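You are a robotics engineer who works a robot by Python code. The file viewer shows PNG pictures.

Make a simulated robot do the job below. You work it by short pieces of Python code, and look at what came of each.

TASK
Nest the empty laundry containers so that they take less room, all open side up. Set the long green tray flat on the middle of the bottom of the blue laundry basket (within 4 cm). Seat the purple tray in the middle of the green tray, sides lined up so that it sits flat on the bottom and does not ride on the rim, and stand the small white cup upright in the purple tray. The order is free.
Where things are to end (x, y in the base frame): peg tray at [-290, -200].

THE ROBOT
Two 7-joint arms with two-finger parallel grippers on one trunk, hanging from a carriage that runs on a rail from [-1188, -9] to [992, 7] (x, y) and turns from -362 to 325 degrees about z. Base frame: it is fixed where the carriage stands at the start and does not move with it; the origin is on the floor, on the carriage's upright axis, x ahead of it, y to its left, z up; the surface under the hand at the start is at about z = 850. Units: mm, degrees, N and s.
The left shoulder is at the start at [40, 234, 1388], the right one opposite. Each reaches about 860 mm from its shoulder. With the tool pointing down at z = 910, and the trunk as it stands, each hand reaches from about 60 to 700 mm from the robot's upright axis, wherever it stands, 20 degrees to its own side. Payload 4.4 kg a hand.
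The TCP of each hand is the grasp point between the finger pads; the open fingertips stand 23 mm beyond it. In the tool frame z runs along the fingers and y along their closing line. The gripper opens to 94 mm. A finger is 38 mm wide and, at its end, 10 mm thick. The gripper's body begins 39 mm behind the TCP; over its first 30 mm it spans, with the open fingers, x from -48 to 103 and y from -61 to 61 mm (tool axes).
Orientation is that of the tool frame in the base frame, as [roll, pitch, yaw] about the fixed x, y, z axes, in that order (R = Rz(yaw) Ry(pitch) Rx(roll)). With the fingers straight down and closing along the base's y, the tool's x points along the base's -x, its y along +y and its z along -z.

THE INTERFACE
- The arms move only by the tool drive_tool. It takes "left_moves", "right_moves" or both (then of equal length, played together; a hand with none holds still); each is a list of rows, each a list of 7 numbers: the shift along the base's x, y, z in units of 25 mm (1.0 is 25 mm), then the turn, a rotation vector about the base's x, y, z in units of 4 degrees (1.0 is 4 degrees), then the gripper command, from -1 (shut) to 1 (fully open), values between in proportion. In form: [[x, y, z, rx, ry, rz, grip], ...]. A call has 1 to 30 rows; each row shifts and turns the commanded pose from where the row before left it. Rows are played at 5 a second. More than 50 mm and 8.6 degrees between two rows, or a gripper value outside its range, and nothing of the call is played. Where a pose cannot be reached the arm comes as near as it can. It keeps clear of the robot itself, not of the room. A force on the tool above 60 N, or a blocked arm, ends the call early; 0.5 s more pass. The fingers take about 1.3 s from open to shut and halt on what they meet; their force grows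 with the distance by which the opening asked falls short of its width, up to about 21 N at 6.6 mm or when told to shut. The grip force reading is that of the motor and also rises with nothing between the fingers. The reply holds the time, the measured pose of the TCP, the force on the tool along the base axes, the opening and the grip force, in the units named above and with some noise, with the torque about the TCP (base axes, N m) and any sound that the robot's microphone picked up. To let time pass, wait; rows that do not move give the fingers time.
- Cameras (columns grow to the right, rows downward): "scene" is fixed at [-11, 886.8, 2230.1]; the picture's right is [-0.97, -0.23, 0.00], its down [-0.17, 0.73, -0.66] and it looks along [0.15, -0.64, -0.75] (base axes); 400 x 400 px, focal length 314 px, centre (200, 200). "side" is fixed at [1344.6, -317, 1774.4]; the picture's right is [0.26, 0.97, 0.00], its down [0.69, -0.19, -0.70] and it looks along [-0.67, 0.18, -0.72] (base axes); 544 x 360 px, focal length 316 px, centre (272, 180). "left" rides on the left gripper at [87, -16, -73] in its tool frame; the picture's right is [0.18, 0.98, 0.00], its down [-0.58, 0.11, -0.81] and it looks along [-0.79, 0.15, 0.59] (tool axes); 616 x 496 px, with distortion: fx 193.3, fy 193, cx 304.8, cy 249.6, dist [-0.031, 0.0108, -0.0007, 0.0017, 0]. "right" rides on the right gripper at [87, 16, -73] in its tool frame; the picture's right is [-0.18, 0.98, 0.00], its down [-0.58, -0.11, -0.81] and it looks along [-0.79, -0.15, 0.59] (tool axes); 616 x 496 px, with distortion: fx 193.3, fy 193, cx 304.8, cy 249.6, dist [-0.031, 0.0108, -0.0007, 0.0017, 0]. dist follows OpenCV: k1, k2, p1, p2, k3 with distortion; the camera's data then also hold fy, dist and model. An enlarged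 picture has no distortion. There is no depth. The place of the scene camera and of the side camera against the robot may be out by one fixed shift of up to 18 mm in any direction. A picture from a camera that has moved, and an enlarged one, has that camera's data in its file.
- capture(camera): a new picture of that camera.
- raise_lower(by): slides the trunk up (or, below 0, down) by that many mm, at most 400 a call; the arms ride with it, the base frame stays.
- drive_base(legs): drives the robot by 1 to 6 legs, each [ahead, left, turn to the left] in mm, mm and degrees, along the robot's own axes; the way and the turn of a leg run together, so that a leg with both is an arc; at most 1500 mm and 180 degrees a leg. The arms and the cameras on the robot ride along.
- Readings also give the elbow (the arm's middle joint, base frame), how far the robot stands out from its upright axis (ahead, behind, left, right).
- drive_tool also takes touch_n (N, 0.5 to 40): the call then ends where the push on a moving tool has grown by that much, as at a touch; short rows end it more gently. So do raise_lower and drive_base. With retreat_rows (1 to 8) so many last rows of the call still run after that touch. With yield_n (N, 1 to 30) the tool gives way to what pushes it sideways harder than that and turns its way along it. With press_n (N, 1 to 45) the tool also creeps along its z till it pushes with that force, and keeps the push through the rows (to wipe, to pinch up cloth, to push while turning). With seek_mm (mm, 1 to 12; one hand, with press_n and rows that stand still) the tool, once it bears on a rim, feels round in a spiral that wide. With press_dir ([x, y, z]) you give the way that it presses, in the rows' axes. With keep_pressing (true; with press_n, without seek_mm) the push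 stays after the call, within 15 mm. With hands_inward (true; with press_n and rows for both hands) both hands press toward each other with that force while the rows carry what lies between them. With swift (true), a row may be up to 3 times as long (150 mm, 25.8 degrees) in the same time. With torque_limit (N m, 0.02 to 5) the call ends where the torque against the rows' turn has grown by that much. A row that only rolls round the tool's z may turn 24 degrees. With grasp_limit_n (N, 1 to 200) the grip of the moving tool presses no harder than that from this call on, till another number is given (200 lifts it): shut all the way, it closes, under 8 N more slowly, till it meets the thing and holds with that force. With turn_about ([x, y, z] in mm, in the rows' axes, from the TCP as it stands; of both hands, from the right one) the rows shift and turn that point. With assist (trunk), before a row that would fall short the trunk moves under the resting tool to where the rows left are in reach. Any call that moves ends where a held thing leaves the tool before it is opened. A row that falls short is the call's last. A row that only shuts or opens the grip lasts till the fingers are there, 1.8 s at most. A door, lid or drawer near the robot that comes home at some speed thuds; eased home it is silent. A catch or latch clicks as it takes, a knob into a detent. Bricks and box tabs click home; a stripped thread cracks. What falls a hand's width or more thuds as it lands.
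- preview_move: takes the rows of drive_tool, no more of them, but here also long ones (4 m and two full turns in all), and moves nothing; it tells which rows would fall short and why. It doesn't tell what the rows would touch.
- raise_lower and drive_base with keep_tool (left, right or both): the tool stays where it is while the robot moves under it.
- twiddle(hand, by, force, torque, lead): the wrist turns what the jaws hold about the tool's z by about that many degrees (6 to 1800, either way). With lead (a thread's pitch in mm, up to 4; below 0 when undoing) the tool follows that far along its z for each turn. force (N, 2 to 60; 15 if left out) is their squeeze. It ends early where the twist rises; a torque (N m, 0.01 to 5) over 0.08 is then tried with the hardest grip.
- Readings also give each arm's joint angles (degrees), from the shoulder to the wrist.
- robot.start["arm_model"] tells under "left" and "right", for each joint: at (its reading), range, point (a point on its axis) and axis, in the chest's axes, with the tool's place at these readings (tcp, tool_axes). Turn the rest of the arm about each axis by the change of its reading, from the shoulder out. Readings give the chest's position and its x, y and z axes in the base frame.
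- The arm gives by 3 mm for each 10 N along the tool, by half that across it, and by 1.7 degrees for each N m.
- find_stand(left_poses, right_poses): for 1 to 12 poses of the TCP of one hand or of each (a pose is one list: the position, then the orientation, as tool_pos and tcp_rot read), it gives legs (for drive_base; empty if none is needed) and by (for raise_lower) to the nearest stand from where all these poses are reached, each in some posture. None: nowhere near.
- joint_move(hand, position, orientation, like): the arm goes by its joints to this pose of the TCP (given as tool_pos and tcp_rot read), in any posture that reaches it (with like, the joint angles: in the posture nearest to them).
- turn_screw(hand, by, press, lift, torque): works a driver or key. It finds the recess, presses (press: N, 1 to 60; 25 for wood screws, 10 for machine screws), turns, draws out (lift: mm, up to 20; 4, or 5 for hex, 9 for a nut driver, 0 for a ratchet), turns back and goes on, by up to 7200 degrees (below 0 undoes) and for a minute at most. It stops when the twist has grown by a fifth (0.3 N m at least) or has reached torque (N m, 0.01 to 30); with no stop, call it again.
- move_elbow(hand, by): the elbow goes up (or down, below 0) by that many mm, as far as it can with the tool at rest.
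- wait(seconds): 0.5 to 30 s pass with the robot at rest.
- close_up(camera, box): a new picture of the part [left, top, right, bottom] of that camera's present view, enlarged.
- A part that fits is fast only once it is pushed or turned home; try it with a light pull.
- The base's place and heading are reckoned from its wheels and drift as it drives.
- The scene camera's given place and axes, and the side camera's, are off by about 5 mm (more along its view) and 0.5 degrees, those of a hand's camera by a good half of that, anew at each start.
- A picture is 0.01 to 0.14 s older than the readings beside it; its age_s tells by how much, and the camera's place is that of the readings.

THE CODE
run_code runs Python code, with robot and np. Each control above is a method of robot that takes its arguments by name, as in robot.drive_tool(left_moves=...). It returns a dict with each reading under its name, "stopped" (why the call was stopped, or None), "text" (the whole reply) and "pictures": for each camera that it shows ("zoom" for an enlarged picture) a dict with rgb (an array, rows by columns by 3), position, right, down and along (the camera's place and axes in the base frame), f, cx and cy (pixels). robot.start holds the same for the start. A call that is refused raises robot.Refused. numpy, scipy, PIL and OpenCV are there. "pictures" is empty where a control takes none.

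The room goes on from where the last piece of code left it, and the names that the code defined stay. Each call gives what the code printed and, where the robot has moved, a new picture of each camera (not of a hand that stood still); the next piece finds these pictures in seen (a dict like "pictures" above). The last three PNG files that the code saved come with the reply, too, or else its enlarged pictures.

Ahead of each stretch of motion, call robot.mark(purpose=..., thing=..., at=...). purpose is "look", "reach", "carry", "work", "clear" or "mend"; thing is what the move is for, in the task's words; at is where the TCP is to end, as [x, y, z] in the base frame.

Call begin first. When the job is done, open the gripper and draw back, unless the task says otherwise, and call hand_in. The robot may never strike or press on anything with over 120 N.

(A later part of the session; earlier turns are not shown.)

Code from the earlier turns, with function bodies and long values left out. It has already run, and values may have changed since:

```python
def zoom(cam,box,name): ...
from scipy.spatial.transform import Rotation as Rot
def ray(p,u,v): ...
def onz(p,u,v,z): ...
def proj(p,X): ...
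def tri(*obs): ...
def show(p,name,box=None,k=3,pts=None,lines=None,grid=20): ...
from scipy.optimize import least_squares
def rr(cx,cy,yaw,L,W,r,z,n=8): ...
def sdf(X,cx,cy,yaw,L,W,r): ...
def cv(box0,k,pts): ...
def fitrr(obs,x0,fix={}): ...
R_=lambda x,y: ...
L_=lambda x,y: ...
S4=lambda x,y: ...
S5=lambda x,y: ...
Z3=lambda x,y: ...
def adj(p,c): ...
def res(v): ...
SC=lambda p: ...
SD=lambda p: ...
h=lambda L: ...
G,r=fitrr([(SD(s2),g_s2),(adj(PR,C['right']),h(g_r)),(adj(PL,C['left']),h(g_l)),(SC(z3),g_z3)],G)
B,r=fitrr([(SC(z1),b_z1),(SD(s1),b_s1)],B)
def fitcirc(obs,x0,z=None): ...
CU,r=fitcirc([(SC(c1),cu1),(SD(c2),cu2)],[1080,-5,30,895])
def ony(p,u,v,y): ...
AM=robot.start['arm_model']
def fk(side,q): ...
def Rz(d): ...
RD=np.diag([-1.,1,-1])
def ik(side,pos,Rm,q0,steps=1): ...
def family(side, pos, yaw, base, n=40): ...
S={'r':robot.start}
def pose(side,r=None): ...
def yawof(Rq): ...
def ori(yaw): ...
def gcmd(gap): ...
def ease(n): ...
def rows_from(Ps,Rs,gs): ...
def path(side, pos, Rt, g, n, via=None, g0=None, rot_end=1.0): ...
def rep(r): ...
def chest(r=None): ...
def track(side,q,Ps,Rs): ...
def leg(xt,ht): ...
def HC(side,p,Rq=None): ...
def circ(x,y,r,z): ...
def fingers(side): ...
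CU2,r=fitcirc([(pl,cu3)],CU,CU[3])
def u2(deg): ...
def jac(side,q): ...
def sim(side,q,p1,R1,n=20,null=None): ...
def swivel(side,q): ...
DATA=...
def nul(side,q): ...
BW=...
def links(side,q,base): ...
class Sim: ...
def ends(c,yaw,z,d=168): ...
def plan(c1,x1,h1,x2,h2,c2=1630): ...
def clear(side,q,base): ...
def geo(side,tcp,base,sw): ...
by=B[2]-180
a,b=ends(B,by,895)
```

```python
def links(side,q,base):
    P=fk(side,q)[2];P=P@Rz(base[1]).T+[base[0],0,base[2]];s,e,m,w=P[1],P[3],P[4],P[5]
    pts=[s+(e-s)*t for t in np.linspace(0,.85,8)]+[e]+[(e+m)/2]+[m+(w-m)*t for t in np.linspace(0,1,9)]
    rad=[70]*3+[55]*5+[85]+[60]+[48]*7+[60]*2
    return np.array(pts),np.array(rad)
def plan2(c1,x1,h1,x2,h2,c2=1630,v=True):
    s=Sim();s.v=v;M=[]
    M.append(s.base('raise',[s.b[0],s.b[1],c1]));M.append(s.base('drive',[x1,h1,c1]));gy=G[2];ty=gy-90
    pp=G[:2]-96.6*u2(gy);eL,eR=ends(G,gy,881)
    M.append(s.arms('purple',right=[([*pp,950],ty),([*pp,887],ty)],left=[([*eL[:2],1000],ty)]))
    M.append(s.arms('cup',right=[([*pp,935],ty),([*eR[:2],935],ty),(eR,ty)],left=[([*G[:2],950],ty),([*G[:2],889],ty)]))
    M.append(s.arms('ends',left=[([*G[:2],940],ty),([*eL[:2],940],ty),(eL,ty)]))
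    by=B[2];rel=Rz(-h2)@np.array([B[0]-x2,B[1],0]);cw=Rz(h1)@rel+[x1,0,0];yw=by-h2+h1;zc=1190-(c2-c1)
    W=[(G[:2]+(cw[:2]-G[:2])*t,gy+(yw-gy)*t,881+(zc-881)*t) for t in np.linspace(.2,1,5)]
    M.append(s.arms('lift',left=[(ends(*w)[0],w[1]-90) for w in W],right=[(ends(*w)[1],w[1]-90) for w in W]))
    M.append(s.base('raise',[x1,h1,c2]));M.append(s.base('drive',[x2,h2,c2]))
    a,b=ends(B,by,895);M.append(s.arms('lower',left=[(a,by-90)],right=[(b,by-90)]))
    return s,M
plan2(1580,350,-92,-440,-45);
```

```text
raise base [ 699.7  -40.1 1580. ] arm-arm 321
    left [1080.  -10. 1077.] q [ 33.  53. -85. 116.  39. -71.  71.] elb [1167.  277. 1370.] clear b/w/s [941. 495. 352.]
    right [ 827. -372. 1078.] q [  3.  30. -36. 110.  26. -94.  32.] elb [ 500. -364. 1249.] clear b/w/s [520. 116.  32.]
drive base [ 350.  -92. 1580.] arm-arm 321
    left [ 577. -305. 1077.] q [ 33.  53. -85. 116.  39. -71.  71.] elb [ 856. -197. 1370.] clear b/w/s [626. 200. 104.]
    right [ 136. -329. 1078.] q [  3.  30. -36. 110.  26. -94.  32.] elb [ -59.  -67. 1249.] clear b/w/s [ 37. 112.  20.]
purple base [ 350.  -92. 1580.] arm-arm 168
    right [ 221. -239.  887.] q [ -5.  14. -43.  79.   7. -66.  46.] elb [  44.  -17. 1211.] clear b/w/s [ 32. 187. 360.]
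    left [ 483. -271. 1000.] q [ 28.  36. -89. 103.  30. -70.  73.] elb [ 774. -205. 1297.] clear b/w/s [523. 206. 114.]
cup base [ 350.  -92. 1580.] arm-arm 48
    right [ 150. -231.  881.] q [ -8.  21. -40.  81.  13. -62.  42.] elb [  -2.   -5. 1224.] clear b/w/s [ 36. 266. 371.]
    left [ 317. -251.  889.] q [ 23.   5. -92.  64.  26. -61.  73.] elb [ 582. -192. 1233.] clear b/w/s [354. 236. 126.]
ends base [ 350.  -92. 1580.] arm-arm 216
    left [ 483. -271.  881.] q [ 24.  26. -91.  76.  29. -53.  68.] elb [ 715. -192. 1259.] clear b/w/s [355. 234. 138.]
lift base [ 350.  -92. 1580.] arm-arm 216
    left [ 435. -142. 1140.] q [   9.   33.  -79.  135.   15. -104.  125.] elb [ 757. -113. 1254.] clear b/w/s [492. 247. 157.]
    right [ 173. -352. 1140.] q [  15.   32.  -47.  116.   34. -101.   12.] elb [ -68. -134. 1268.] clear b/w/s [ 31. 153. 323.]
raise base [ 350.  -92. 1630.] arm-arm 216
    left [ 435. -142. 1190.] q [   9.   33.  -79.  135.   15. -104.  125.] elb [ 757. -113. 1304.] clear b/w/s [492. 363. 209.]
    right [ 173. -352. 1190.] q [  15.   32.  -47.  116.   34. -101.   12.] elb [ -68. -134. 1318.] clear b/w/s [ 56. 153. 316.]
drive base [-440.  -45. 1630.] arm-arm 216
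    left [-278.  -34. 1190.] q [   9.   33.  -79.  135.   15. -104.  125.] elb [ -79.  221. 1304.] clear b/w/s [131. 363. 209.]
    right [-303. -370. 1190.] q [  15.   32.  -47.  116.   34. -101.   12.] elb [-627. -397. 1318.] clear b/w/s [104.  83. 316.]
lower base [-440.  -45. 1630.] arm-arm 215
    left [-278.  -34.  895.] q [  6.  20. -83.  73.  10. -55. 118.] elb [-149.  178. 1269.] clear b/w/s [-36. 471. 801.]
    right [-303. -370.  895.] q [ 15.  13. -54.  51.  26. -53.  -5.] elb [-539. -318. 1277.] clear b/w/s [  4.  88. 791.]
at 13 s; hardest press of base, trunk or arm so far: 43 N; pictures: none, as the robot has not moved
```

```python
import time
_M={k:(np.array(AM[k]['point']),np.array(AM[k]['axis'])/np.linalg.norm(AM[k]['axis'],axis=1)[:,None],np.array(AM[k]['at']),np.array(AM[k]['tcp']),np.array(AM[k]['tool_axes']).T) for k in AM}
_K={k:[np.array([[0,-a[2],a[1]],[a[2],0,-a[0]],[-a[1],a[0],0]]) for a in _M[k][1]] for k in AM}
_K2={k:[K@K for K in _K[k]] for k in AM};I3=np.eye(3)
def fk2(side,q):
    P,A,at,tcp,TA=_M[side];Rm=I3;t=np.zeros(3);pts=np.empty((7,3));ax=np.empty((7,3));th=np.radians(q-at);sn=np.sin(th);cs=1-np.cos(th)
    for i in range(7):
        pts[i]=Rm@P[i]+t;ax[i]=Rm@A[i];Rm=Rm@(I3+sn[i]*_K[side][i]+cs[i]*_K2[side][i]);t=pts[i]-Rm@P[i]
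    return Rm@tcp+t,Rm@TA,pts,ax
def fk(side,q):return fk2(side,np.asarray(q,float))[:3]
def sim(side,q,p1,R1,n=20,null=None):
    q=np.array(q,float);p0,R0,_=fk(side,q);rv=Rot.from_matrix(R1@R0.T).as_rotvec();out=[]
    ts=np.arange(1,n+1)/n;RR=Rot.from_rotvec(ts[:,None]*rv).as_matrix()
    for t,Rr in zip(ts,RR):
        pt=p0+(p1-p0)*t;Rt=Rr@R0
        for it in range(2):
            p,Rq,P,A=fk2(side,q);J=np.vstack([np.cross(A,p-P).T,A.T*300])*np.pi/180;Ji=J.T@np.linalg.inv(J@J.T+1e-4*np.eye(6))
            E=Rt@Rq.T;w=np.array([E[2,1]-E[1,2],E[0,2]-E[2,0],E[1,0]-E[0,1]])/2
            q=q+Ji@np.r_[pt-p,w*300]
            if null is not None and it==0:q=q+(np.eye(7)-Ji@J)@null(side,q)
        out.append(q.copy())
    return np.array(out)
def front(c1,x1,h1,v=False):
    s=Sim();s.v=v;M=[]
    M.append(s.base('raise',[s.b[0],s.b[1],c1]));M.append(s.base('drive',[x1,h1,c1]));gy=G[2];ty=gy-90
    pp=G[:2]-96.6*u2(gy);eL,eR=ends(G,gy,881)
    M.append(s.arms('purple',right=[([*pp,950],ty),([*pp,887],ty)],left=[([*eL[:2],1000],ty)]))
    M.append(s.arms('cup',right=[([*pp,935],ty),([*eR[:2],935],ty),(eR,ty)],left=[([*G[:2],950],ty),([*G[:2],889],ty)]))
    M.append(s.arms('ends',left=[([*G[:2],940],ty),([*eL[:2],940],ty),(eL,ty)]))
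    return s,M
import copy
def back(s0,x2,h2,ccw,c2=1630,v=False):
    s=copy.deepcopy(s0);s.v=v;M=[];x1,h1,c1=s.b;gy=G[2]
    by=B[2]-(0 if ccw else 180);rel=Rz(-h2)@np.array([B[0]-x2,B[1],0]);cw=Rz(h1)@rel+[x1,0,0];yw=by-h2+h1;zc=1190-(c2-c1)
    W=[(G[:2]+(cw[:2]-G[:2])*t,gy+(yw-gy)*t,881+(zc-881)*t) for t in np.linspace(.2,1,5)]
    M.append(s.arms('lift',left=[(ends(*w)[0],w[1]-90) for w in W],right=[(ends(*w)[1],w[1]-90) for w in W]))
    M.append(s.base('raise',[x1,h1,c2]));M.append(s.base('drive',[x2,h2,c2]));qc=copy.deepcopy(s.q)
    a,b=ends(B,by,895);M.append(s.arms('lower',left=[(a,by-90)],right=[(b,by-90)]))
    err=max(np.linalg.norm(s.pose('left')[0]-a),np.linalg.norm(s.pose('right')[0]-b))
    mg=min(min((q[k]-np.array(AM[k]['range'])[:,0]).min(),(np.array(AM[k]['range'])[:,1]-q[k]).min()) for q in(qc,s.q) for k in q)
    return s,M,err,mg
t0=time.time()
s0,M0=front(1580,350,-92)
for ccw,hs,xs in((True,(-85,-75,-60),(-150,-220,-290,-360)),(False,(-100,-115,-130),(-220,-290,-360,-430))):
    for h2 in hs:
        for x2 in xs:
            s,M,err,mg=back(s0,x2,h2,ccw)
            print(ccw,h2,x2,'err %.0f margin %.0f j4 %.0f %.0f'%(err,mg,s.q['left'][3],s.q['right'][3]),{k:np.min([m[k] for m in M],0).round(0) for k in('left','right')})
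print(time.time()-t0)
```

```text
True -85 -150 err 0 margin 5 j4 40 53 {'left': array([  2., 249., 162.]), 'right': array([ 32., 135., 337.])}
True -85 -220 err 0 margin 4 j4 57 47 {'left': array([-11., 249., 161.]), 'right': array([ 25., 135., 267.])}
True -85 -290 err 0 margin 6 j4 68 35 {'left': array([-12., 254., 164.]), 'right': array([ 25., 135., 197.])}
True -85 -360 err 1021 margin -121 j4 75 265 {'left': array([ -5., 253., 163.]), 'right': array([ 32., 131., 128.])}
True -75 -150 err 0 margin 5 j4 38 60 {'left': array([  0., 250., 161.]), 'right': array([ 29., 135., 400.])}
True -75 -220 err 0 margin 4 j4 56 56 {'left': array([-13., 249., 161.]), 'right': array([ 18., 135., 330.])}
True -75 -290 err 0 margin 5 j4 67 48 {'left': array([-14., 252., 162.]), 'right': array([ 15., 135., 261.])}
True -75 -360 err 0 margin 8 j4 74 32 {'left': array([-10., 251., 162.]), 'right': array([ 19., 131., 192.])}
True -60 -150 err 0 margin 5 j4 38 69 {'left': array([ -5., 250., 161.]), 'right': array([ 33., 135., 454.])}
True -60 -220 err 0 margin 3 j4 56 66 {'left': array([-19., 248., 160.]), 'right': array([ 18., 135., 420.])}
True -60 -290 err 0 margin 4 j4 66 61 {'left': array([-24., 251., 161.]), 'right': array([  8., 135., 354.])}
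True -60 -360 err 0 margin 7 j4 73 51 {'left': array([-25., 248., 160.]), 'right': array([  5., 131., 289.])}
False -100 -220 err 1189 margin -140 j4 284 73 {'left': array([ 41.,  77., -59.]), 'right': array([-18., 292., 375.])}
False -100 -290 err 0 margin 11 j4 37 64 {'left': array([ 37.,  80., -52.]), 'right': array([-10., 293., 348.])}
False -100 -360 err 0 margin 8 j4 49 52 {'left': array([ 37.,  94., -35.]), 'right': array([  4., 288., 332.])}
False -100 -430 err 0 margin -0 j4 55 29 {'left': array([ 37., 119.,  -6.]), 'right': array([ 18., 289., 328.])}
False -115 -220 err 0 margin 11 j4 40 71 {'left': array([ 37.,  20., -58.]), 'right': array([-29., 289., 358.])}
False -115 -290 err 0 margin 14 j4 54 63 {'left': array([ 37.,  24., -44.]), 'right': array([-21., 291., 350.])}
False -115 -360 err 0 margin 8 j4 61 51 {'left': array([ 37.,  39., -23.]), 'right': array([ -8., 288., 353.])}
False -115 -430 err 0 margin -0 j4 66 28 {'left': array([37., 66., 10.]), 'right': array([ 14., 289., 365.])}
False -130 -220 err 0 margin 13 j4 56 70 {'left': array([ 37., -31., -68.]), 'right': array([-35., 287., 342.])}
False -130 -290 err 0 margin 16 j4 65 62 {'left': array([ 37., -26., -41.]), 'right': array([-29., 290., 354.])}
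False -130 -360 err 0 margin 10 j4 70 51 {'left': array([ 36., -12., -22.]), 'right': array([-17., 288., 374.])}
False -130 -430 err 0 margin 2 j4 72 30 {'left': array([36.,  9., 18.]), 'right': array([  3., 287., 384.])}
5.451468467712402
at 13 s; hardest press of base, trunk or arm so far: 43 N; pictures: none, as the robot has not moved
```

```python
def elbow_step(side,q,dz):
    q=q.copy();p0,R0,P=fk(side,q);z0=P[3][2];last=z0
    for i in range(400):
        p,Rq,P,A=fk2(side,q);J=np.vstack([np.cross(A,p-P).T,A.T*300])*np.pi/180;n=np.linalg.svd(J)[2][-1]
        d=fk(side,q+n*.5)[2][3][2]-P[3][2]
        q=sim(side,q+n*np.sign(d*dz)*1.0,p0,R0,1)[-1]
        if abs(fk(side,q)[2][3][2]-z0)>=abs(dz):break
    return q
def back(s0,x2,h2,dz=0,c2=1630,v=False,dzr=0,off=0):
    s=copy.deepcopy(s0);s.v=v;M=[];x1,h1,c1=s.b;gy=G[2]
    by=B[2];Bc=B[:2]+off*u2(by);rel=Rz(-h2)@np.array([Bc[0]-x2,Bc[1],0]);cw=Rz(h1)@rel+[x1,0,0];yw=by-h2+h1;zc=1190-(c2-c1)
    W=[(G[:2]+(cw[:2]-G[:2])*t,gy+(yw-gy)*t,881+(zc-881)*t) for t in np.linspace(.2,1,5)]
    M.append(s.arms('lift',left=[(ends(*w)[0],w[1]-90) for w in W],right=[(ends(*w)[1],w[1]-90) for w in W]))
    M.append(s.base('raise',[x1,h1,c2]));M.append(s.base('drive',[x2,h2,c2]))
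    if dz:s.q['left']=elbow_step('left',s.q['left'],dz)
    if dzr:s.q['right']=elbow_step('right',s.q['right'],dzr)
    qc=copy.deepcopy(s.q)
    a,b=ends(Bc,by,895);M.append(s.arms('lower',left=[(a,by-90)],right=[(b,by-90)]))
    err=max(np.linalg.norm(s.pose('left')[0]-a),np.linalg.norm(s.pose('right')[0]-b))
    mg=min(min((q[k]-np.array(AM[k]['range'])[:,0]).min(),(np.array(AM[k]['range'])[:,1]-q[k]).min()) for q in(qc,s.q) for k in q)
    return s,M,err,mg
for h2 in (-75,-60,-45):
    for x2 in (-220,-290,-360,-430):
      for dz in (100,180,260):
        s,M,err,mg=back(s0,x2,h2,dz)
        if err<1:print(h2,x2,dz,'margin %.0f'%mg,s.q['left'].round(0),'j4R %.0f aa %.0f'%(s.q['right'][3],s.aa()),{k:np.min([m[k] for m in M],0).round(0) for k in('left','right')})
```

```text
-75 -220 100 margin 12 [-24. -11. -42.  56. -32. -50. 130.] j4R 56 aa 205 {'left': array([-14., 249., 161.]), 'right': array([ 18., 135., 330.])}
-75 -220 180 margin 4 [-26. -14. -36.  56. -36. -47. 126.] j4R 56 aa 205 {'left': array([-14., 249., 161.]), 'right': array([ 18., 135., 330.])}
-75 -220 260 margin -10 [-26. -14. -35.  56. -36. -47. 125.] j4R 56 aa 205 {'left': array([-14., 249., 161.]), 'right': array([ 18., 135., 330.])}
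-75 -290 100 margin 15 [-27.  -5. -36.  67. -26. -50. 119.] j4R 48 aa 208 {'left': array([-24., 252., 162.]), 'right': array([ 15., 135., 261.])}
-75 -290 180 margin 3 [-31. -12. -23.  67. -31. -46. 108.] j4R 48 aa 208 {'left': array([-18., 252., 162.]), 'right': array([ 15., 135., 261.])}
-75 -290 260 margin -13 [-31. -12. -23.  67. -31. -46. 108.] j4R 48 aa 208 {'left': array([-18., 252., 162.]), 'right': array([ 15., 135., 261.])}
-75 -360 100 margin 8 [-31.  -4. -23.  74. -20. -48. 102.] j4R 32 aa 208 {'left': array([-26., 251., 162.]), 'right': array([ 19., 131., 192.])}
-75 -360 180 margin -3 [-33. -11. -13.  74. -23. -45.  92.] j4R 32 aa 208 {'left': array([-20., 251., 162.]), 'right': array([ 19., 131., 192.])}
-75 -360 260 margin -30 [-34. -11. -12.  74. -23. -45.  92.] j4R 32 aa 208 {'left': array([-19., 251., 162.]), 'right': array([ 19., 131., 192.])}
-60 -220 100 margin 13 [-24. -10. -46.  56. -32. -50. 119.] j4R 66 aa 211 {'left': array([-23., 248., 160.]), 'right': array([ 18., 135., 420.])}
-60 -220 180 margin 5 [-27. -14. -36.  56. -38. -46. 113.] j4R 66 aa 211 {'left': array([-19., 248., 160.]), 'right': array([ 18., 135., 420.])}
-60 -220 260 margin -9 [-27. -14. -36.  56. -38. -46. 113.] j4R 66 aa 211 {'left': array([-19., 248., 160.]), 'right': array([ 18., 135., 420.])}
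-60 -290 100 margin 16 [-26.  -5. -37.  66. -26. -50. 106.] j4R 61 aa 212 {'left': array([-30., 251., 161.]), 'right': array([  8., 135., 354.])}
-60 -290 180 margin 4 [-30. -12. -25.  66. -31. -46.  96.] j4R 61 aa 212 {'left': array([-22., 251., 161.]), 'right': array([  8., 135., 354.])}
-60 -290 260 margin -12 [-30. -12. -25.  66. -32. -46.  95.] j4R 61 aa 212 {'left': array([-22., 251., 161.]), 'right': array([  8., 135., 354.])}
-60 -360 100 margin -26 [  14.   14. -109.   73.   11.  -55.  158.] j4R 51 aa 212 {'left': array([ -4., 248., 160.]), 'right': array([  5., 131., 289.])}
-60 -360 180 margin -49 [  14.   14. -110.   73.   11.  -55.  159.] j4R 51 aa 212 {'left': array([ -4., 248., 160.]), 'right': array([  5., 131., 289.])}
-60 -360 260 margin -75 [  14.   14. -110.   73.   11.  -55.  159.] j4R 51 aa 212 {'left': array([ -4., 248., 160.]), 'right': array([  5., 131., 289.])}
-60 -430 100 margin -19 [  20.   21. -113.   77.   13.  -51.  159.] j4R 35 aa 211 {'left': array([ 10., 246., 158.]), 'right': array([ 13., 114., 226.])}
-60 -430 180 margin -50 [  20.   21. -113.   77.   14.  -51.  159.] j4R 35 aa 211 {'left': array([ 10., 246., 158.]), 'right': array([ 13., 114., 226.])}
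-60 -430 260 margin -103 [  20.   21. -113.   77.   14.  -51.  159.] j4R 35 aa 211 {'left': array([ 11., 246., 158.]), 'right': array([ 13., 114., 226.])}
-45 -220 100 margin 10 [-24.  -9. -50.  55. -32. -50. 108.] j4R 73 aa 216 {'left': array([-28., 249., 159.]), 'right': array([ 30.,  61., 454.])}
-45 -220 180 margin 5 [-29. -14. -36.  55. -40. -45.  99.] j4R 73 aa 216 {'left': array([-19., 249., 159.]), 'right': array([ 30.,  61., 454.])}
-45 -220 260 margin -9 [-29. -14. -35.  55. -40. -45.  99.] j4R 73 aa 216 {'left': array([-19., 249., 159.]), 'right': array([ 30.,  61., 454.])}
-45 -290 100 margin 13 [-26.  -6. -39.  65. -27. -50.  93.] j4R 69 aa 216 {'left': array([-31., 250., 160.]), 'right': array([ 15.,  71., 441.])}
-45 -290 180 margin 5 [-30. -12. -27.  65. -32. -46.  83.] j4R 69 aa 216 {'left': array([-22., 250., 160.]), 'right': array([ 15.,  71., 441.])}
-45 -290 260 margin -10 [-30. -12. -26.  65. -32. -46.  83.] j4R 69 aa 216 {'left': array([-22., 250., 160.]), 'right': array([ 15.,  71., 441.])}
-45 -360 100 margin -7 [  23.    8. -124.   70.   19.  -53.  155.] j4R 63 aa 216 {'left': array([  2., 247., 158.]), 'right': array([  5.,  77., 381.])}
-45 -360 180 margin -27 [  24.    7. -126.   70.   19.  -52.  156.] j4R 63 aa 216 {'left': array([  3., 247., 158.]), 'right': array([  5.,  77., 381.])}
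-45 -360 260 margin -49 [  24.    7. -126.   70.   19.  -52.  156.] j4R 63 aa 216 {'left': array([  3., 247., 158.]), 'right': array([  5.,  77., 381.])}
-45 -430 100 margin 4 [  29.   13. -127.   73.   22.  -48.  153.] j4R 53 aa 215 {'left': array([ 15., 248., 158.]), 'right': array([  3.,  82., 324.])}
-45 -430 180 margin -19 [  30.   12. -129.   73.   23.  -47.  155.] j4R 53 aa 215 {'left': array([ 17., 248., 158.]), 'right': array([  3.,  82., 324.])}
-45 -430 260 margin -48 [  31.   12. -130.   73.   23.  -47.  156.] j4R 53 aa 215 {'left': array([ 18., 248., 158.]), 'right': array([  3.,  82., 324.])}
at 13 s; hardest press of base, trunk or arm so far: 43 N; pictures: none, as the robot has not moved
```

```python
za=robot.close_up(camera='side',box=[330,170,544,345])['pictures']['zoom']
o,Rc=chest();q=np.array(S['r']['left_joint angles']);p,Rq,P,A=fk2('left',q);P=P@Rc.T+o;A=A@Rc.T
def tube(p0,p1,r):
    d=p1-p0;d/=np.linalg.norm(d);v=np.cross(d,(p0+p1)/2-SD(za)['position']);v/=np.linalg.norm(v);return [np.array([p0+s*r*v,p1+s*r*v]) for s in(1,-1)]
show(SD(za),'a',k=2,lines=[P[[1,2,3,4,5,6]]]+tube(P[4],P[5],40))
def fam2(side,pos,yaw,base,j3s):
    Rb=Rz(base[1]);o=np.array([base[0],0,base[2]]);pl=Rb.T@(np.array(pos,float)-o);Rl=Rb.T@Rz(yaw)@RD
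    lo,hi=np.array(AM[side]['range']).T.copy();lo[6]=-400;hi[6]=400;out=[];s=np.array([0,20,-40,70,10,-55,60.])
    for j3 in j3s:
        def res(q):
            p,Rq,_=fk(side,q);return np.r_[p-pl,(Rq-Rl).ravel()*200,(q[2]-j3)*.5]
        s[2]=j3;r=least_squares(res,np.clip(s,lo+.01,hi-.01),bounds=(lo,hi),max_nfev=25)
        if np.linalg.norm(r.fun)<1.5:out.append(r.x);s=r.x.copy()
        else:out.append(None)
    return out
a,b=ends(B,B[2],900);J3=(-20,-50,-80,-110,-135)
for h2,x2 in[(0,-500),(0,-580),(-15,-520),(-15,-580),(-30,-480),(-30,-540),(-45,-430),(-45,-480),(-60,-400),(-75,-350),(-90,-150),(-90,-200),(-90,-300),(-105,-180),(-105,-240)]:
    print(h2,x2,[[None if q is None else int(clear(s,q,(x2,h2,1630))[0]) for q in fam2(s,t,B[2]-90,(x2,h2,1630),J3)] for s,t in(('left',a),('right',b))])
```

```text
0 -500 [[-1, -26, -36, -25, -7], [21, 19, 17, 22, 33]]
0 -580 [[1, -13, -21, -10, 2], [10, 24, 22, 29, 34]]
-15 -520 [[-16, -39, -36, -21, 1], [-3, 20, 22, 24, 32]]
-15 -580 [[-17, -32, -29, -13, 5], [-2, 19, 30, 31, 35]]
-30 -480 [[-26, -38, -34, -20, 12], [-8, 8, 30, 27, 33]]
-30 -540 [[-28, -40, -32, -13, 15], [-2, 10, 33, 34, 35]]
-45 -430 [[-31, -37, -36, -6, 26], [-4, 2, 25, 34, 34]]
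-45 -480 [[-34, -36, -32, -4, 33], [2, 6, 26, 36, 36]]
-60 -400 [[-27, -37, -19, 3, 17], [11, 5, 20, 37, 37]]
-75 -350 [[-19, -24, -9, -4, 10], [33, 18, 25, 37, 37]]
-90 -150 [[None, 10, 0, 1, 20], [37, 37, 37, 37, 37]]
-90 -200 [[2, 0, -9, -8, 15], [37, 37, 37, 37, 37]]
-90 -300 [[-10, -7, -10, -8, 15], [37, 37, 37, 37, 37]]
-105 -180 [[14, 3, -11, 0, 32], [37, 37, 37, 37, 37]]
-105 -240 [[4, 0, -14, -3, 33], [None, None, None, None, None]]
at 13 s; hardest press of base, trunk or arm so far: 43 N; pictures: a.png
```

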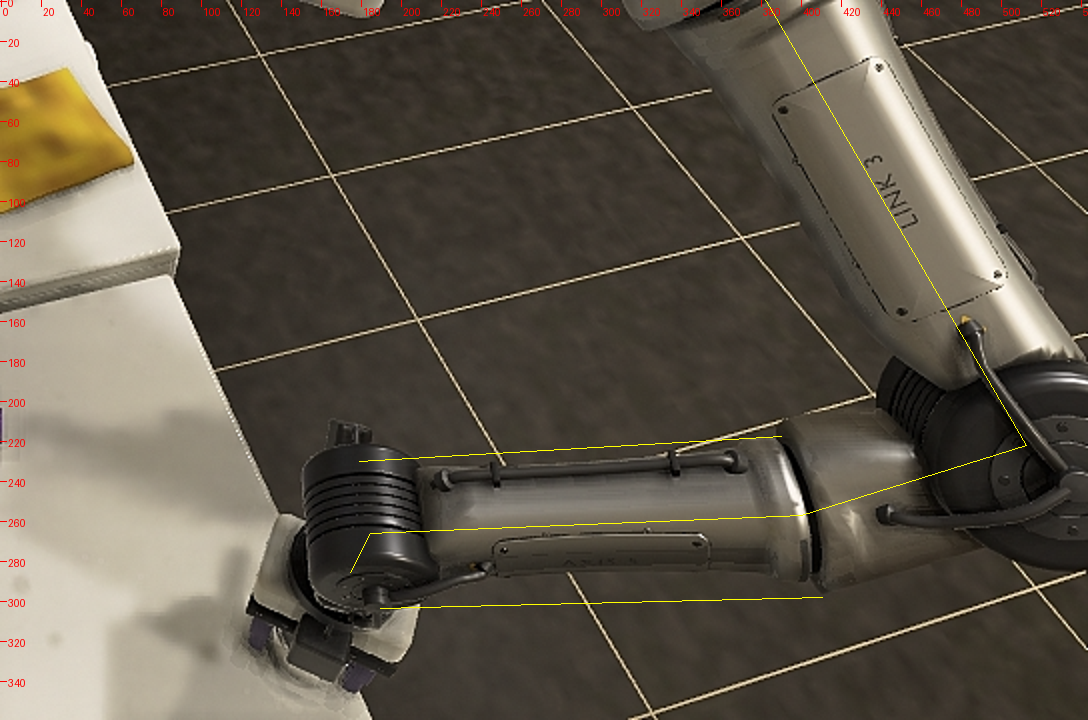

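```python
def links(side,q,base):
    P=fk(side,q)[2];P=P@Rz(base[1]).T+[base[0],0,base[2]];s,e,m,w=P[1],P[3],P[4],P[5]
    pts=[s+(e-s)*t for t in np.linspace(0,.85,8)]+[e]+[(e+m)/2]+[m+(w-m)*t for t in np.linspace(0,1,12)]
    rad=[70]*3+[52]*5+[83]+[52]+[45,40]+[36]*9+[58]
    return np.array(pts),np.array(rad)
def back(s0,x2,h2,c2=1630,v=False,off=0,zf=900):
    s=copy.deepcopy(s0);s.v=v;M=[];x1,h1,c1=s.b;gy=G[2]
    by=B[2];Bc=B[:2]+off*u2(by);rel=Rz(-h2)@np.array([Bc[0]-x2,Bc[1],0]);cw=Rz(h1)@rel+[x1,0,0];yw=by-h2+h1;zc=1190-(c2-c1)
    W=[(G[:2]+(cw[:2]-G[:2])*t,gy+(yw-gy)*t,881+(zc-881)*t) for t in np.linspace(.2,1,5)]
    M.append(s.arms('lift',left=[(ends(*w)[0],w[1]-90) for w in W],right=[(ends(*w)[1],w[1]-90) for w in W]))
    M.append(s.base('raise',[x1,h1,c2]));M.append(s.base('drive',[x2,h2,c2]));qc=copy.deepcopy(s.q)
    a,b=ends(Bc,by,zf);M.append(s.arms('lower',left=[(a,by-90)],right=[(b,by-90)]))
    err=max(np.linalg.norm(s.pose('left')[0]-a),np.linalg.norm(s.pose('right')[0]-b))
    mg=min(min((q[k]-np.array(AM[k]['range'])[:,0]).min(),(np.array(AM[k]['range'])[:,1]-q[k]).min()) for q in(qc,s.q) for k in q)
    return s,M,err,mg,qc
for h2 in (-70,-80,-90,-100):
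    for x2 in (-130,-160,-200,-260,-330):
        s,M,err,mg,qc=back(s0,x2,h2,off=-6)
        if err<1:print(h2,x2,'margin %.0f'%mg,qc['left'].round(0),s.q['left'].round(0),'j4R %.0f aa %.0f'%(s.q['right'][3],s.aa()),{k:np.min([m[k] for m in M],0).round(0) for k in('left','right')})
```

```text
-70 -130 margin 4 [ -15.   -6.  -87.  104.  -16. -109.  147.] [ -8. -19. -82.  32. -13. -51. 157.] j4R 65 aa 218 {'left': array([ 19., 252., 163.]), 'right': array([ 34., 131., 453.])}
-70 -160 margin 5 [ -14.   -2.  -86.  110.  -15. -110.  146.] [ -8. -12. -82.  43. -12. -55. 154.] j4R 64 aa 220 {'left': array([ 10., 251., 163.]), 'right': array([ 34., 131., 424.])}
-70 -200 margin 4 [ -13.    3.  -84.  116.  -13. -111.  145.] [ -7.  -5. -81.  53. -10. -58. 152.] j4R 62 aa 220 {'left': array([  1., 251., 162.]), 'right': array([ 30., 131., 384.])}
-70 -260 margin 4 [ -11.   11.  -82.  124.  -10. -111.  145.] [ -7.   4. -80.  64.  -7. -59. 149.] j4R 57 aa 220 {'left': array([ -4., 254., 164.]), 'right': array([ 23., 131., 326.])}
-70 -330 margin 6 [  -8.   22.  -79.  132.   -4. -109.  145.] [ -5.  13. -79.  72.  -3. -58. 146.] j4R 48 aa 220 {'left': array([ -2., 252., 163.]), 'right': array([ 22., 131., 258.])}
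-80 -130 margin 4 [ -15.   -7.  -83.  105.  -16. -109.  153.] [ -7. -19. -78.  34. -13. -52. 162.] j4R 58 aa 198 {'left': array([ 19., 251., 163.]), 'right': array([ 34., 131., 391.])}
-80 -160 margin 5 [ -14.   -3.  -82.  110.  -16. -110.  152.] [ -7. -12. -77.  44. -12. -55. 160.] j4R 57 aa 203 {'left': array([ 10., 251., 163.]), 'right': array([ 34., 131., 361.])}
-80 -200 margin 4 [ -14.    3.  -81.  117.  -14. -111.  151.] [ -8.  -5. -77.  54. -10. -58. 158.] j4R 54 aa 209 {'left': array([  2., 251., 163.]), 'right': array([ 32., 131., 322.])}
-80 -260 margin 4 [ -13.   12.  -79.  125.  -11. -111.  151.] [ -8.   5. -76.  65.  -8. -59. 156.] j4R 48 aa 214 {'left': array([ -1., 255., 165.]), 'right': array([ 29., 131., 262.])}
-80 -330 margin 7 [ -12.   23.  -77.  133.   -7. -108.  151.] [ -8.  14. -75.  73.  -5. -58. 154.] j4R 34 aa 217 {'left': array([  1., 254., 165.]), 'right': array([ 33., 131., 193.])}
-90 -130 margin 4 [ -14.   -7.  -79.  106.  -17. -109.  158.] [ -8. -19. -68.  36. -18. -52. 165.] j4R 49 aa 173 {'left': array([ 19., 251., 164.]), 'right': array([ 33., 131., 326.])}
-90 -160 margin 5 [ -15.   -3.  -78.  111.  -16. -110.  158.] [ -9. -12. -68.  46. -16. -55. 163.] j4R 48 aa 179 {'left': array([ 11., 251., 164.]), 'right': array([ 34., 131., 296.])}
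-90 -200 margin 4 [ -15.    3.  -77.  117.  -15. -111.  157.] [-10.  -5. -69.  56. -13. -57. 162.] j4R 44 aa 186 {'left': array([  4., 251., 164.]), 'right': array([ 34., 131., 257.])}
-90 -260 margin 5 [ -16.   12.  -76.  126.  -13. -110.  157.] [-11.   5. -70.  66. -10. -58. 161.] j4R 35 aa 197 {'left': array([  0., 251., 163.]), 'right': array([ 34., 131., 197.])}
-100 -130 margin 4 [ -16.   -8.  -73.  107.  -18. -109.  162.] [-10. -19. -56.  39. -23. -52. 167.] j4R 36 aa 156 {'left': array([ 21., 251., 164.]), 'right': array([ 34., 111., 258.])}
-100 -160 margin 5 [ -17.   -3.  -73.  112.  -18. -110.  162.] [-12. -13. -56.  48. -22. -54. 164.] j4R 34 aa 162 {'left': array([ 13., 252., 164.]), 'right': array([ 34., 115., 229.])}
-100 -200 margin 5 [ -18.    3.  -73.  119.  -17. -110.  162.] [-14.  -6. -57.  57. -19. -56. 163.] j4R 28 aa 171 {'left': array([  8., 252., 164.]), 'right': array([ 34., 121., 190.])}
at 13 s; hardest press of base, trunk or arm so far: 43 N; pictures: none, as the robot has not moved
```

```python
def set_j3(side,q,j3):
    q=q.copy();p0,R0,P=fk(side,q)
    for i in range(300):
        p,Rq,P,A=fk2(side,q);J=np.vstack([np.cross(A,p-P).T,A.T*300])*np.pi/180;n=np.linalg.svd(J)[2][-1]
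        if abs(q[2]-j3)<1:break
        q=sim(side,q+n*np.sign(n[2]*(j3-q[2])),p0,R0,1)[-1]
    return q
def back(s0,x2,h2,c2=1630,v=False,off=0,zf=900,j3pre=None,j3L=None,j3R=None,flip=0):
    s=copy.deepcopy(s0);s.v=v;M=[];x1,h1,c1=s.b;gy=G[2]
    s.q['left'][6]+=flip
    if j3pre:s.q['left']=set_j3('left',s.q['left'],j3pre)
    by=B[2];Bc=B[:2]+off*u2(by);rel=Rz(-h2)@np.array([Bc[0]-x2,Bc[1],0]);cw=Rz(h1)@rel+[x1,0,0];yw=by-h2+h1;zc=1190-(c2-c1)
    W=[(G[:2]+(cw[:2]-G[:2])*t,gy+(yw-gy)*t,881+(zc-881)*t) for t in np.linspace(.2,1,5)]
    M.append(s.arms('lift',left=[(ends(*w)[0],w[1]-90+flip) for w in W],right=[(ends(*w)[1],w[1]-90) for w in W]))
    M.append(s.base('raise',[x1,h1,c2]));M.append(s.base('drive',[x2,h2,c2]));z0=s.pose('left')[2][2]
    if j3L:s.q['left']=set_j3('left',s.q['left'],j3L)
    if j3R:s.q['right']=set_j3('right',s.q['right'],j3R)
    s.dz=s.pose('left')[2][2]-z0;qc=copy.deepcopy(s.q)
    a,b=ends(Bc,by,zf);M.append(s.arms('lower',left=[(a,by-90+flip)],right=[(b,by-90)]))
    err=max(np.linalg.norm(s.pose('left')[0]-a),np.linalg.norm(s.pose('right')[0]-b))
    mg=min(min((q[k]-np.array(AM[k]['range'])[:,0]).min(),(np.array(AM[k]['range'])[:,1]-q[k]).min()) for q in(qc,s.q) for k in q)
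    return s,M,err,mg,qc
for kw in (dict(j3pre=-125),dict(j3pre=-135,flip=-180),dict(j3L=-120),dict(j3L=-132,flip=-180)):
  print(kw)
  for h2,x2 in ((-25,-520),(-35,-490),(-45,-440),(-45,-470),(-55,-430)):
        s,M,err,mg,qc=back(s0,x2,h2,off=-6,**kw)
        if err<1:print(' ',h2,x2,'margin %.0f dz %.0f'%(mg,s.dz),qc['left'].round(0),s.q['left'].round(0),'j4R %.0f aa %.0f'%(s.q['right'][3],s.aa()),{k:np.min([m[k] for m in M],0).round(0) for k in('left','right')})
```

```text
{'j3pre': -125}
  -25 -520 margin 18 dz 0 [  53.   27. -109.  125.   42.  -83.  128.] [  32.   12. -116.   65.   34.  -46.  113.] j4R 55 aa 220 {'left': array([  2., 158.,  -9.]), 'right': array([ 17.,  18., 403.])}
  -35 -490 margin 13 dz 0 [  46.   31. -108.  131.   35.  -88.  138.] [  28.   16. -114.   71.   27.  -48.  126.] j4R 52 aa 220 {'left': array([  6., 191.,  24.]), 'right': array([ 16.,  51., 354.])}
  -45 -440 margin 10 dz 0 [  37.   31. -107.  134.   27.  -94.  150.] [  23.   18. -112.   74.   19.  -51.  140.] j4R 52 aa 220 {'left': array([ 12., 203.,  54.]), 'right': array([ 15.,  82., 323.])}
  -45 -470 margin 9 dz 0 [  40.   35. -107.  135.   29.  -91.  147.] [  25.   20. -112.   75.   21.  -49.  138.] j4R 46 aa 220 {'left': array([ 14., 202.,  52.]), 'right': array([ 18.,  85., 300.])}
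  -55 -430 margin 7 dz 0 [  31.   34. -106.  137.   22.  -96.  158.] [  19.   20. -110.   77.   15.  -52.  150.] j4R 44 aa 220 {'left': array([ 18., 204.,  57.]), 'right': array([ 20., 111., 265.])}
{'j3pre': -135, 'flip': -180}
  -25 -520 margin 18 dz 0 [  61.   24. -118.  125.   44.  -77.  -45.] [  36.    9. -125.   65.   38.  -43.  -61.] j4R 55 aa 220 {'left': array([ 13., 127., -40.]), 'right': array([ 17.,  18., 403.])}
  -35 -490 margin 13 dz 0 [  54.   28. -117.  131.   37.  -83.  -35.] [  33.   14. -122.   71.   29.  -45.  -47.] j4R 52 aa 220 {'left': array([ 17., 158.,  -9.]), 'right': array([ 16.,  51., 354.])}
  -45 -440 margin 10 dz 0 [  44.   28. -115.  134.   29.  -91.  -23.] [  27.   16. -120.   74.   21.  -50.  -33.] j4R 52 aa 220 {'left': array([ 23., 178.,  22.]), 'right': array([ 15.,  82., 323.])}
  -45 -470 margin 9 dz 0 [  48.   32. -116.  135.   31.  -87.  -26.] [  29.   18. -120.   75.   23.  -47.  -35.] j4R 46 aa 220 {'left': array([ 26., 177.,  19.]), 'right': array([ 18.,  85., 300.])}
  -55 -430 margin 7 dz 0 [  39.   31. -114.  137.   24.  -93.  -16.] [  24.   19. -117.   77.   17.  -51.  -23.] j4R 44 aa 220 {'left': array([ 25., 180.,  28.]), 'right': array([ 20., 111., 265.])}
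{'j3L': -120}
  -25 -520 margin 18 dz 127 [  62.   23. -119.  125.   44.  -77.  135.] [  37.    9. -126.   65.   38.  -42.  120.] j4R 55 aa 220 {'left': array([ 14., 239., 118.]), 'right': array([ 17.,  18., 403.])}
  -35 -490 margin 13 dz 109 [  56.   27. -119.  131.   38.  -81.  147.] [  34.   13. -125.   71.   30.  -45.  135.] j4R 52 aa 220 {'left': array([ 20., 243., 155.]), 'right': array([ 16.,  51., 354.])}
  -45 -440 margin 10 dz 85 [  48.   26. -119.  134.   31.  -89.  160.] [  29.   14. -124.   74.   22.  -48.  150.] j4R 52 aa 220 {'left': array([ 29., 249., 159.]), 'right': array([ 15.,  82., 323.])}
  -45 -470 margin 9 dz 91 [  51.   31. -119.  135.   32.  -85.  157.] [  31.   17. -124.   75.   24.  -46.  148.] j4R 46 aa 220 {'left': array([ 31., 247., 158.]), 'right': array([ 18.,  85., 300.])}
  -55 -430 margin 2 dz 70 [  44.   29. -119.  137.   26.  -91.  170.] [  24.   19. -117.   77.   17.  -51.  156.] j4R 44 aa 220 {'left': array([ 25., 247., 159.]), 'right': array([ 20., 111., 265.])}
{'j3L': -132, 'flip': -180}
  -25 -520 margin 11 dz 179 [  73.   16. -131.  125.   46.  -67.  -34.] [  41.    5. -136.   65.   41.  -38.  -53.] j4R 55 aa 220 {'left': array([ 26., 239., 118.]), 'right': array([ 17.,  18., 403.])}
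  -35 -490 margin 12 dz 156 [  68.   20. -131.  131.   39.  -72.  -22.] [  39.    9. -135.   71.   32.  -41.  -36.] j4R 52 aa 220 {'left': array([ 36., 243., 155.]), 'right': array([ 16.,  51., 354.])}
  -45 -440 margin 10 dz 127 [  59.   19. -131.  134.   33.  -81.   -7.] [  35.   10. -135.   74.   25.  -45.  -20.] j4R 52 aa 220 {'left': array([ 43., 249., 159.]), 'right': array([ 15.,  82., 323.])}
  -45 -470 margin 9 dz 130 [  62.   24. -131.  135.   33.  -78.  -12.] [  37.   12. -135.   75.   26.  -43.  -22.] j4R 46 aa 220 {'left': array([ 46., 247., 158.]), 'right': array([ 18.,  85., 300.])}
  -55 -430 margin 7 dz 105 [  55.   22. -131.  137.   29.  -85.    2.] [  33.   12. -135.   77.   21.  -47.   -8.] j4R 44 aa 220 {'left': array([ 38., 247., 159.]), 'right': array([ 20., 111., 265.])}
at 13 s; hardest press of base, trunk or arm so far: 43 N; pictures: none, as the robot has not moved
```

```python
s0,M0=front(1575,370,-92);print({k:np.min([m[k] for m in M0 if k in m],0).round(0) for k in('left','right')})
grab={s:pose(s) for s in('left','right')}
robot.mark(purpose='carry',thing='purple tray and small white cup',at=[827,-367,1073])
r=rep(robot.raise_lower(by=189))
```

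```text
{'left': array([356., 202., 109.]), 'right': array([ 38., 114.,  23.])}
stopped the held thing left the tool; the commanded pose is now the measured one t 16.1 base [695.3, 3.8, -40.1] chest [699.4, 5.9, 1575.0] out [392.0, 94.0, 583.0, 487.0]
left [1080.4, -4.5, 1071.6] [179.9, 0.2, 140.0] yaw -40.0 gap 51.8 gf 0.1 F [0.1, 0.4, -0.2] T [0.02, 0.03, 0.02] 
    q [33.9, 52.7, -86.1, 115.8, 39.6, -70.1, 71.2] elbow [1168.3, 282.8, 1362.5]
right [826.5, -367.3, 1073.5] [179.9, 0.0, 148.8] yaw -31.2 gap 2.5 gf 21.4 F [0.2, 0.3, -1.1] T [-0.04, 0.03, 0.04] 
    q [2.9, 30.2, -36.4, 110.4, 25.8, -93.4, 32.1] elbow [498.4, -356.8, 1242.8]
at 16 s; hardest press of base, trunk or arm so far: 43 N; pictures: scene, right, left, side
```

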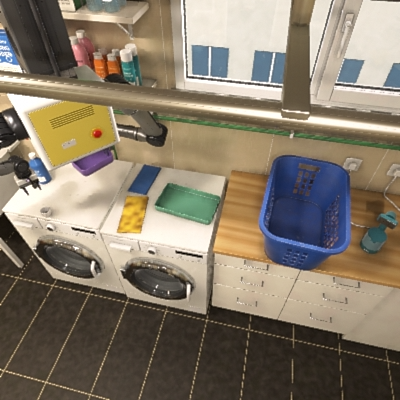

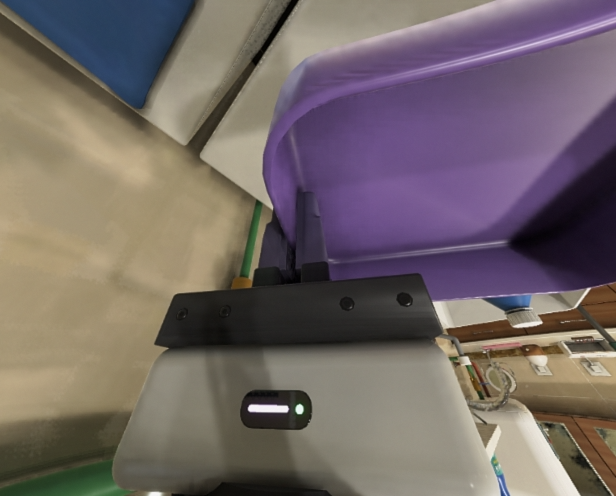

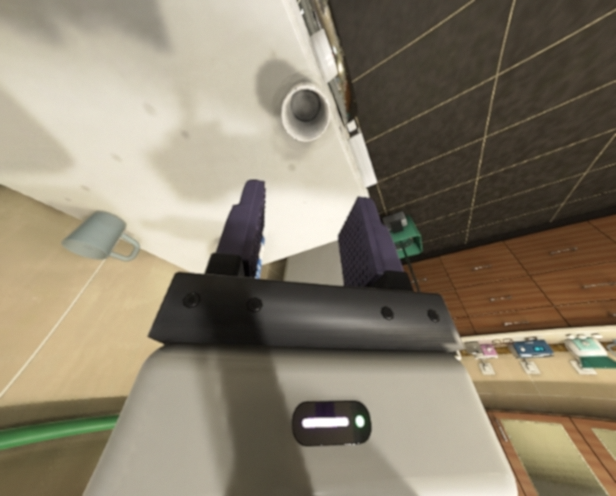

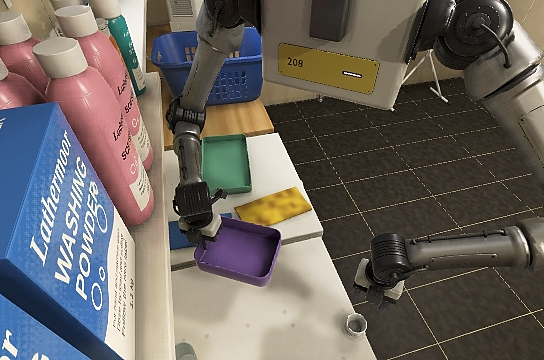

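```python
print(S['r']['text'][-700:])
pl=HC('left',seen['left'])
show(pl,'a',[240,50,380,190],6,lines=[circ(*CU2),circ(CU2[0],CU2[1],22,850)])
c2n=robot.close_up(camera='side',box=[335,305,380,345])['pictures']['zoom']
show(SD(c2n),'b',k=2,lines=[circ(*CU)])
c1n=robot.close_up(camera='scene',box=[30,195,64,229])['pictures']['zoom']
show(SC(c1n),'c',k=2,lines=[circ(*CU)])
```

```text
282.8, 1362.5]
right_tool_pos: [826.5, -367.3, 1073.5]
right_tcp_rot: [179.9, 0.0, 148.8]
right_ft_force: [0.2, 0.3, -1.1]
right_wrist_torque: [-0.04, 0.03, 0.04]
right_finger_gap: 2.5
right_gripper_force: 21.4
right_joint angles: [2.9, 30.2, -36.4, 110.4, 25.8, -93.4, 32.1]
right_elbow: [498.4, -356.8, 1242.8]
trunk travel left (down, up): [-710.0, 60.0]
robot x, y, heading: [695.3, 3.8, -40.1]
stands out: [392.0, 94.0, 583.0, 487.0]
chest position: [699.4, 5.9, 1575.0]
chest axes: [[0.7646, -0.6446, 0.0], [0.6446, 0.7646, 0.0], [0.0, 0.0, 1.0]]
hardest press of base, trunk or arm so far: 43 N
stops so far: 1
stopped: the held thing left the tool; the commanded pose is now the measured one
at 16 s; hardest press of base, trunk or arm so far: 43 N; pictures: a.png, b.png, c.png
```

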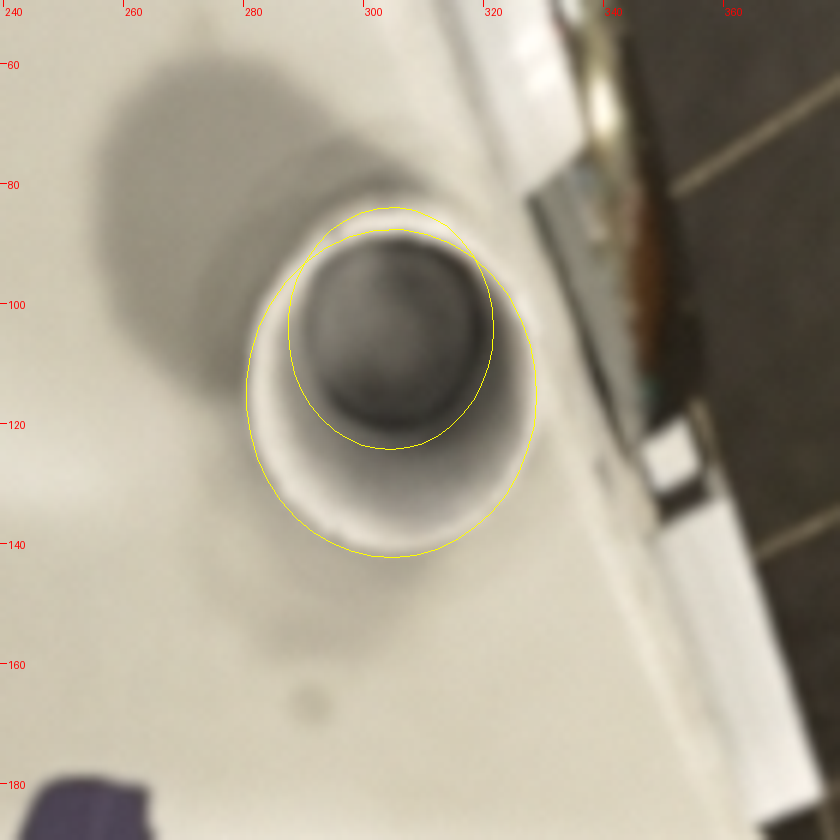

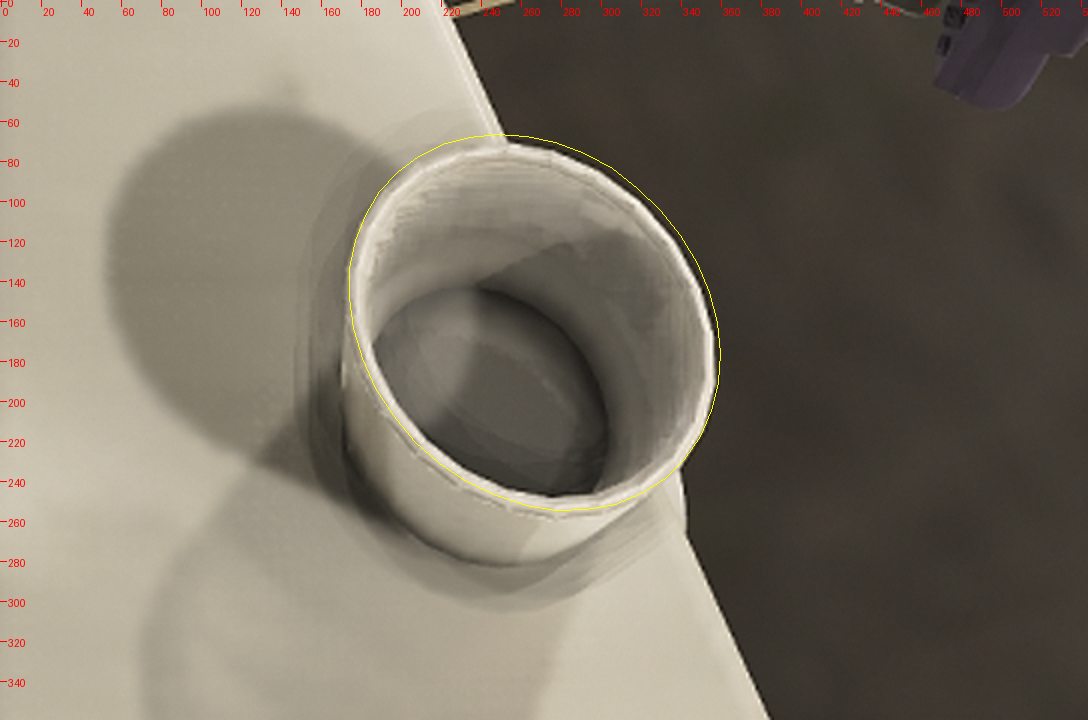

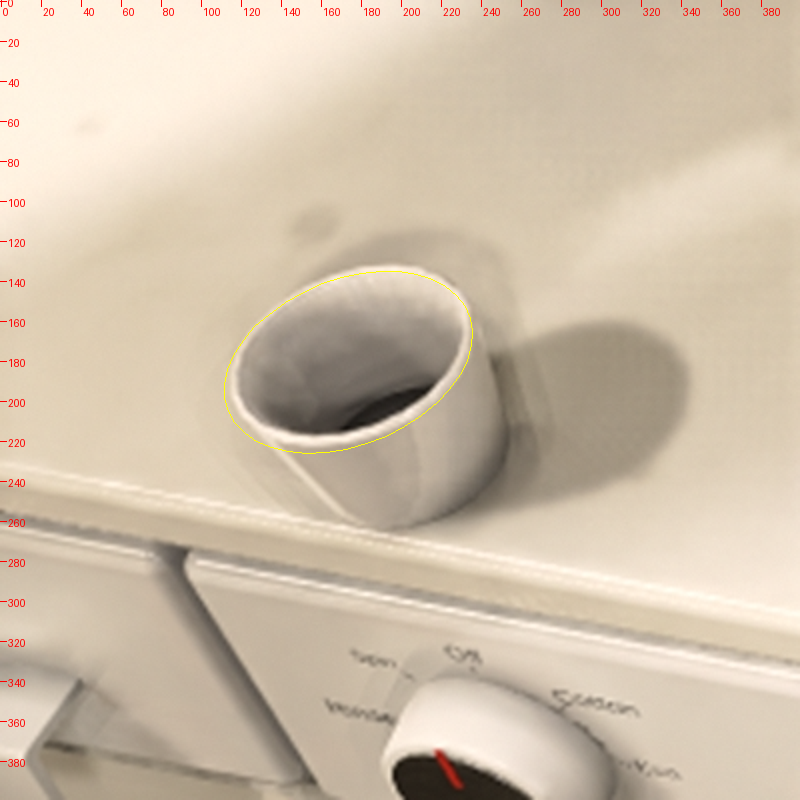

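```python
print([l for l in S['r']['text'].split('\n') if not l.startswith(('left_','right_'))])
tL=[1080.3,-5.6,879]
robot.mark(purpose='mend',thing='small white cup',at=tL)
r=rep(robot.drive_tool(left_moves=path('left',tL,ori(-40),gcmd(82),10)))
if not r['stopped'] and np.linalg.norm(r['left_ft_force'])<4:
    r=rep(robot.drive_tool(left_moves=[[0,0,0,0,0,0,-1]]))
```

```text
['clock: 16.1', 'trunk travel left (down, up): [-710.0, 60.0]', 'robot x, y, heading: [695.3, 3.8, -40.1]', 'stands out: [392.0, 94.0, 583.0, 487.0]', 'chest position: [699.4, 5.9, 1575.0]', 'chest axes: [[0.7646, -0.6446, 0.0], [0.6446, 0.7646, 0.0], [0.0, 0.0, 1.0]]', 'hardest press of base, trunk or arm so far: 43 N', 'stops so far: 1', 'stopped: the held thing left the tool; the commanded pose is now the measured one']
stopped None t 18.6 base [695.3, 3.8, -40.1] chest [697.9, 6.7, 1573.2] out [392.0, 94.0, 496.0, 487.0]
left [1080.0, -5.3, 877.8] [180.0, 0.1, 139.8] yaw -40.2 gap 81.8 gf 0.1 F [-0.4, -0.5, -0.3] T [0.0, -0.01, 0.03] 
    q [24.8, 35.1, -88.2, 75.6, 36.1, -47.4, 62.1] elbow [1107.7, 215.9, 1280.2]
right [826.5, -367.4, 1073.9] [179.9, 0.0, 148.8] yaw -31.2 gap 2.5 gf 21.1 F [0.3, 0.2, -0.9] T [-0.04, 0.02, 0.0] 
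    q [3.0, 30.2, -36.3, 110.6, 25.9, -93.6, 32.1] elbow [498.4, -356.8, 1242.8]
stopped None t 20.0 base [695.3, 3.8, -40.1] chest [697.9, 6.7, 1573.1] out [392.0, 94.0, 496.0, 487.0]
left [1080.4, -5.1, 877.7] [180.0, 0.1, 139.8] yaw -40.2 gap 52.8 gf 20.6 F [0.0, -0.1, 0.8] T [0.04, -0.02, -0.01] 
    q [24.8, 35.1, -88.2, 75.6, 36.1, -47.3, 62.0] elbow [1107.7, 215.9, 1280.2]
right [826.5, -367.4, 1073.9] [179.9, 0.0, 148.8] yaw -31.2 gap 2.5 gf 21.0 F [0.2, 0.5, -1.1] T [-0.03, 0.04, -0.02] 
    q [3.0, 30.2, -36.3, 110.6, 25.9, -93.6, 32.1] elbow [498.4, -356.8, 1242.8]
at 20 s; hardest press of base, trunk or arm so far: 43 N; pictures: scene, left, side
```

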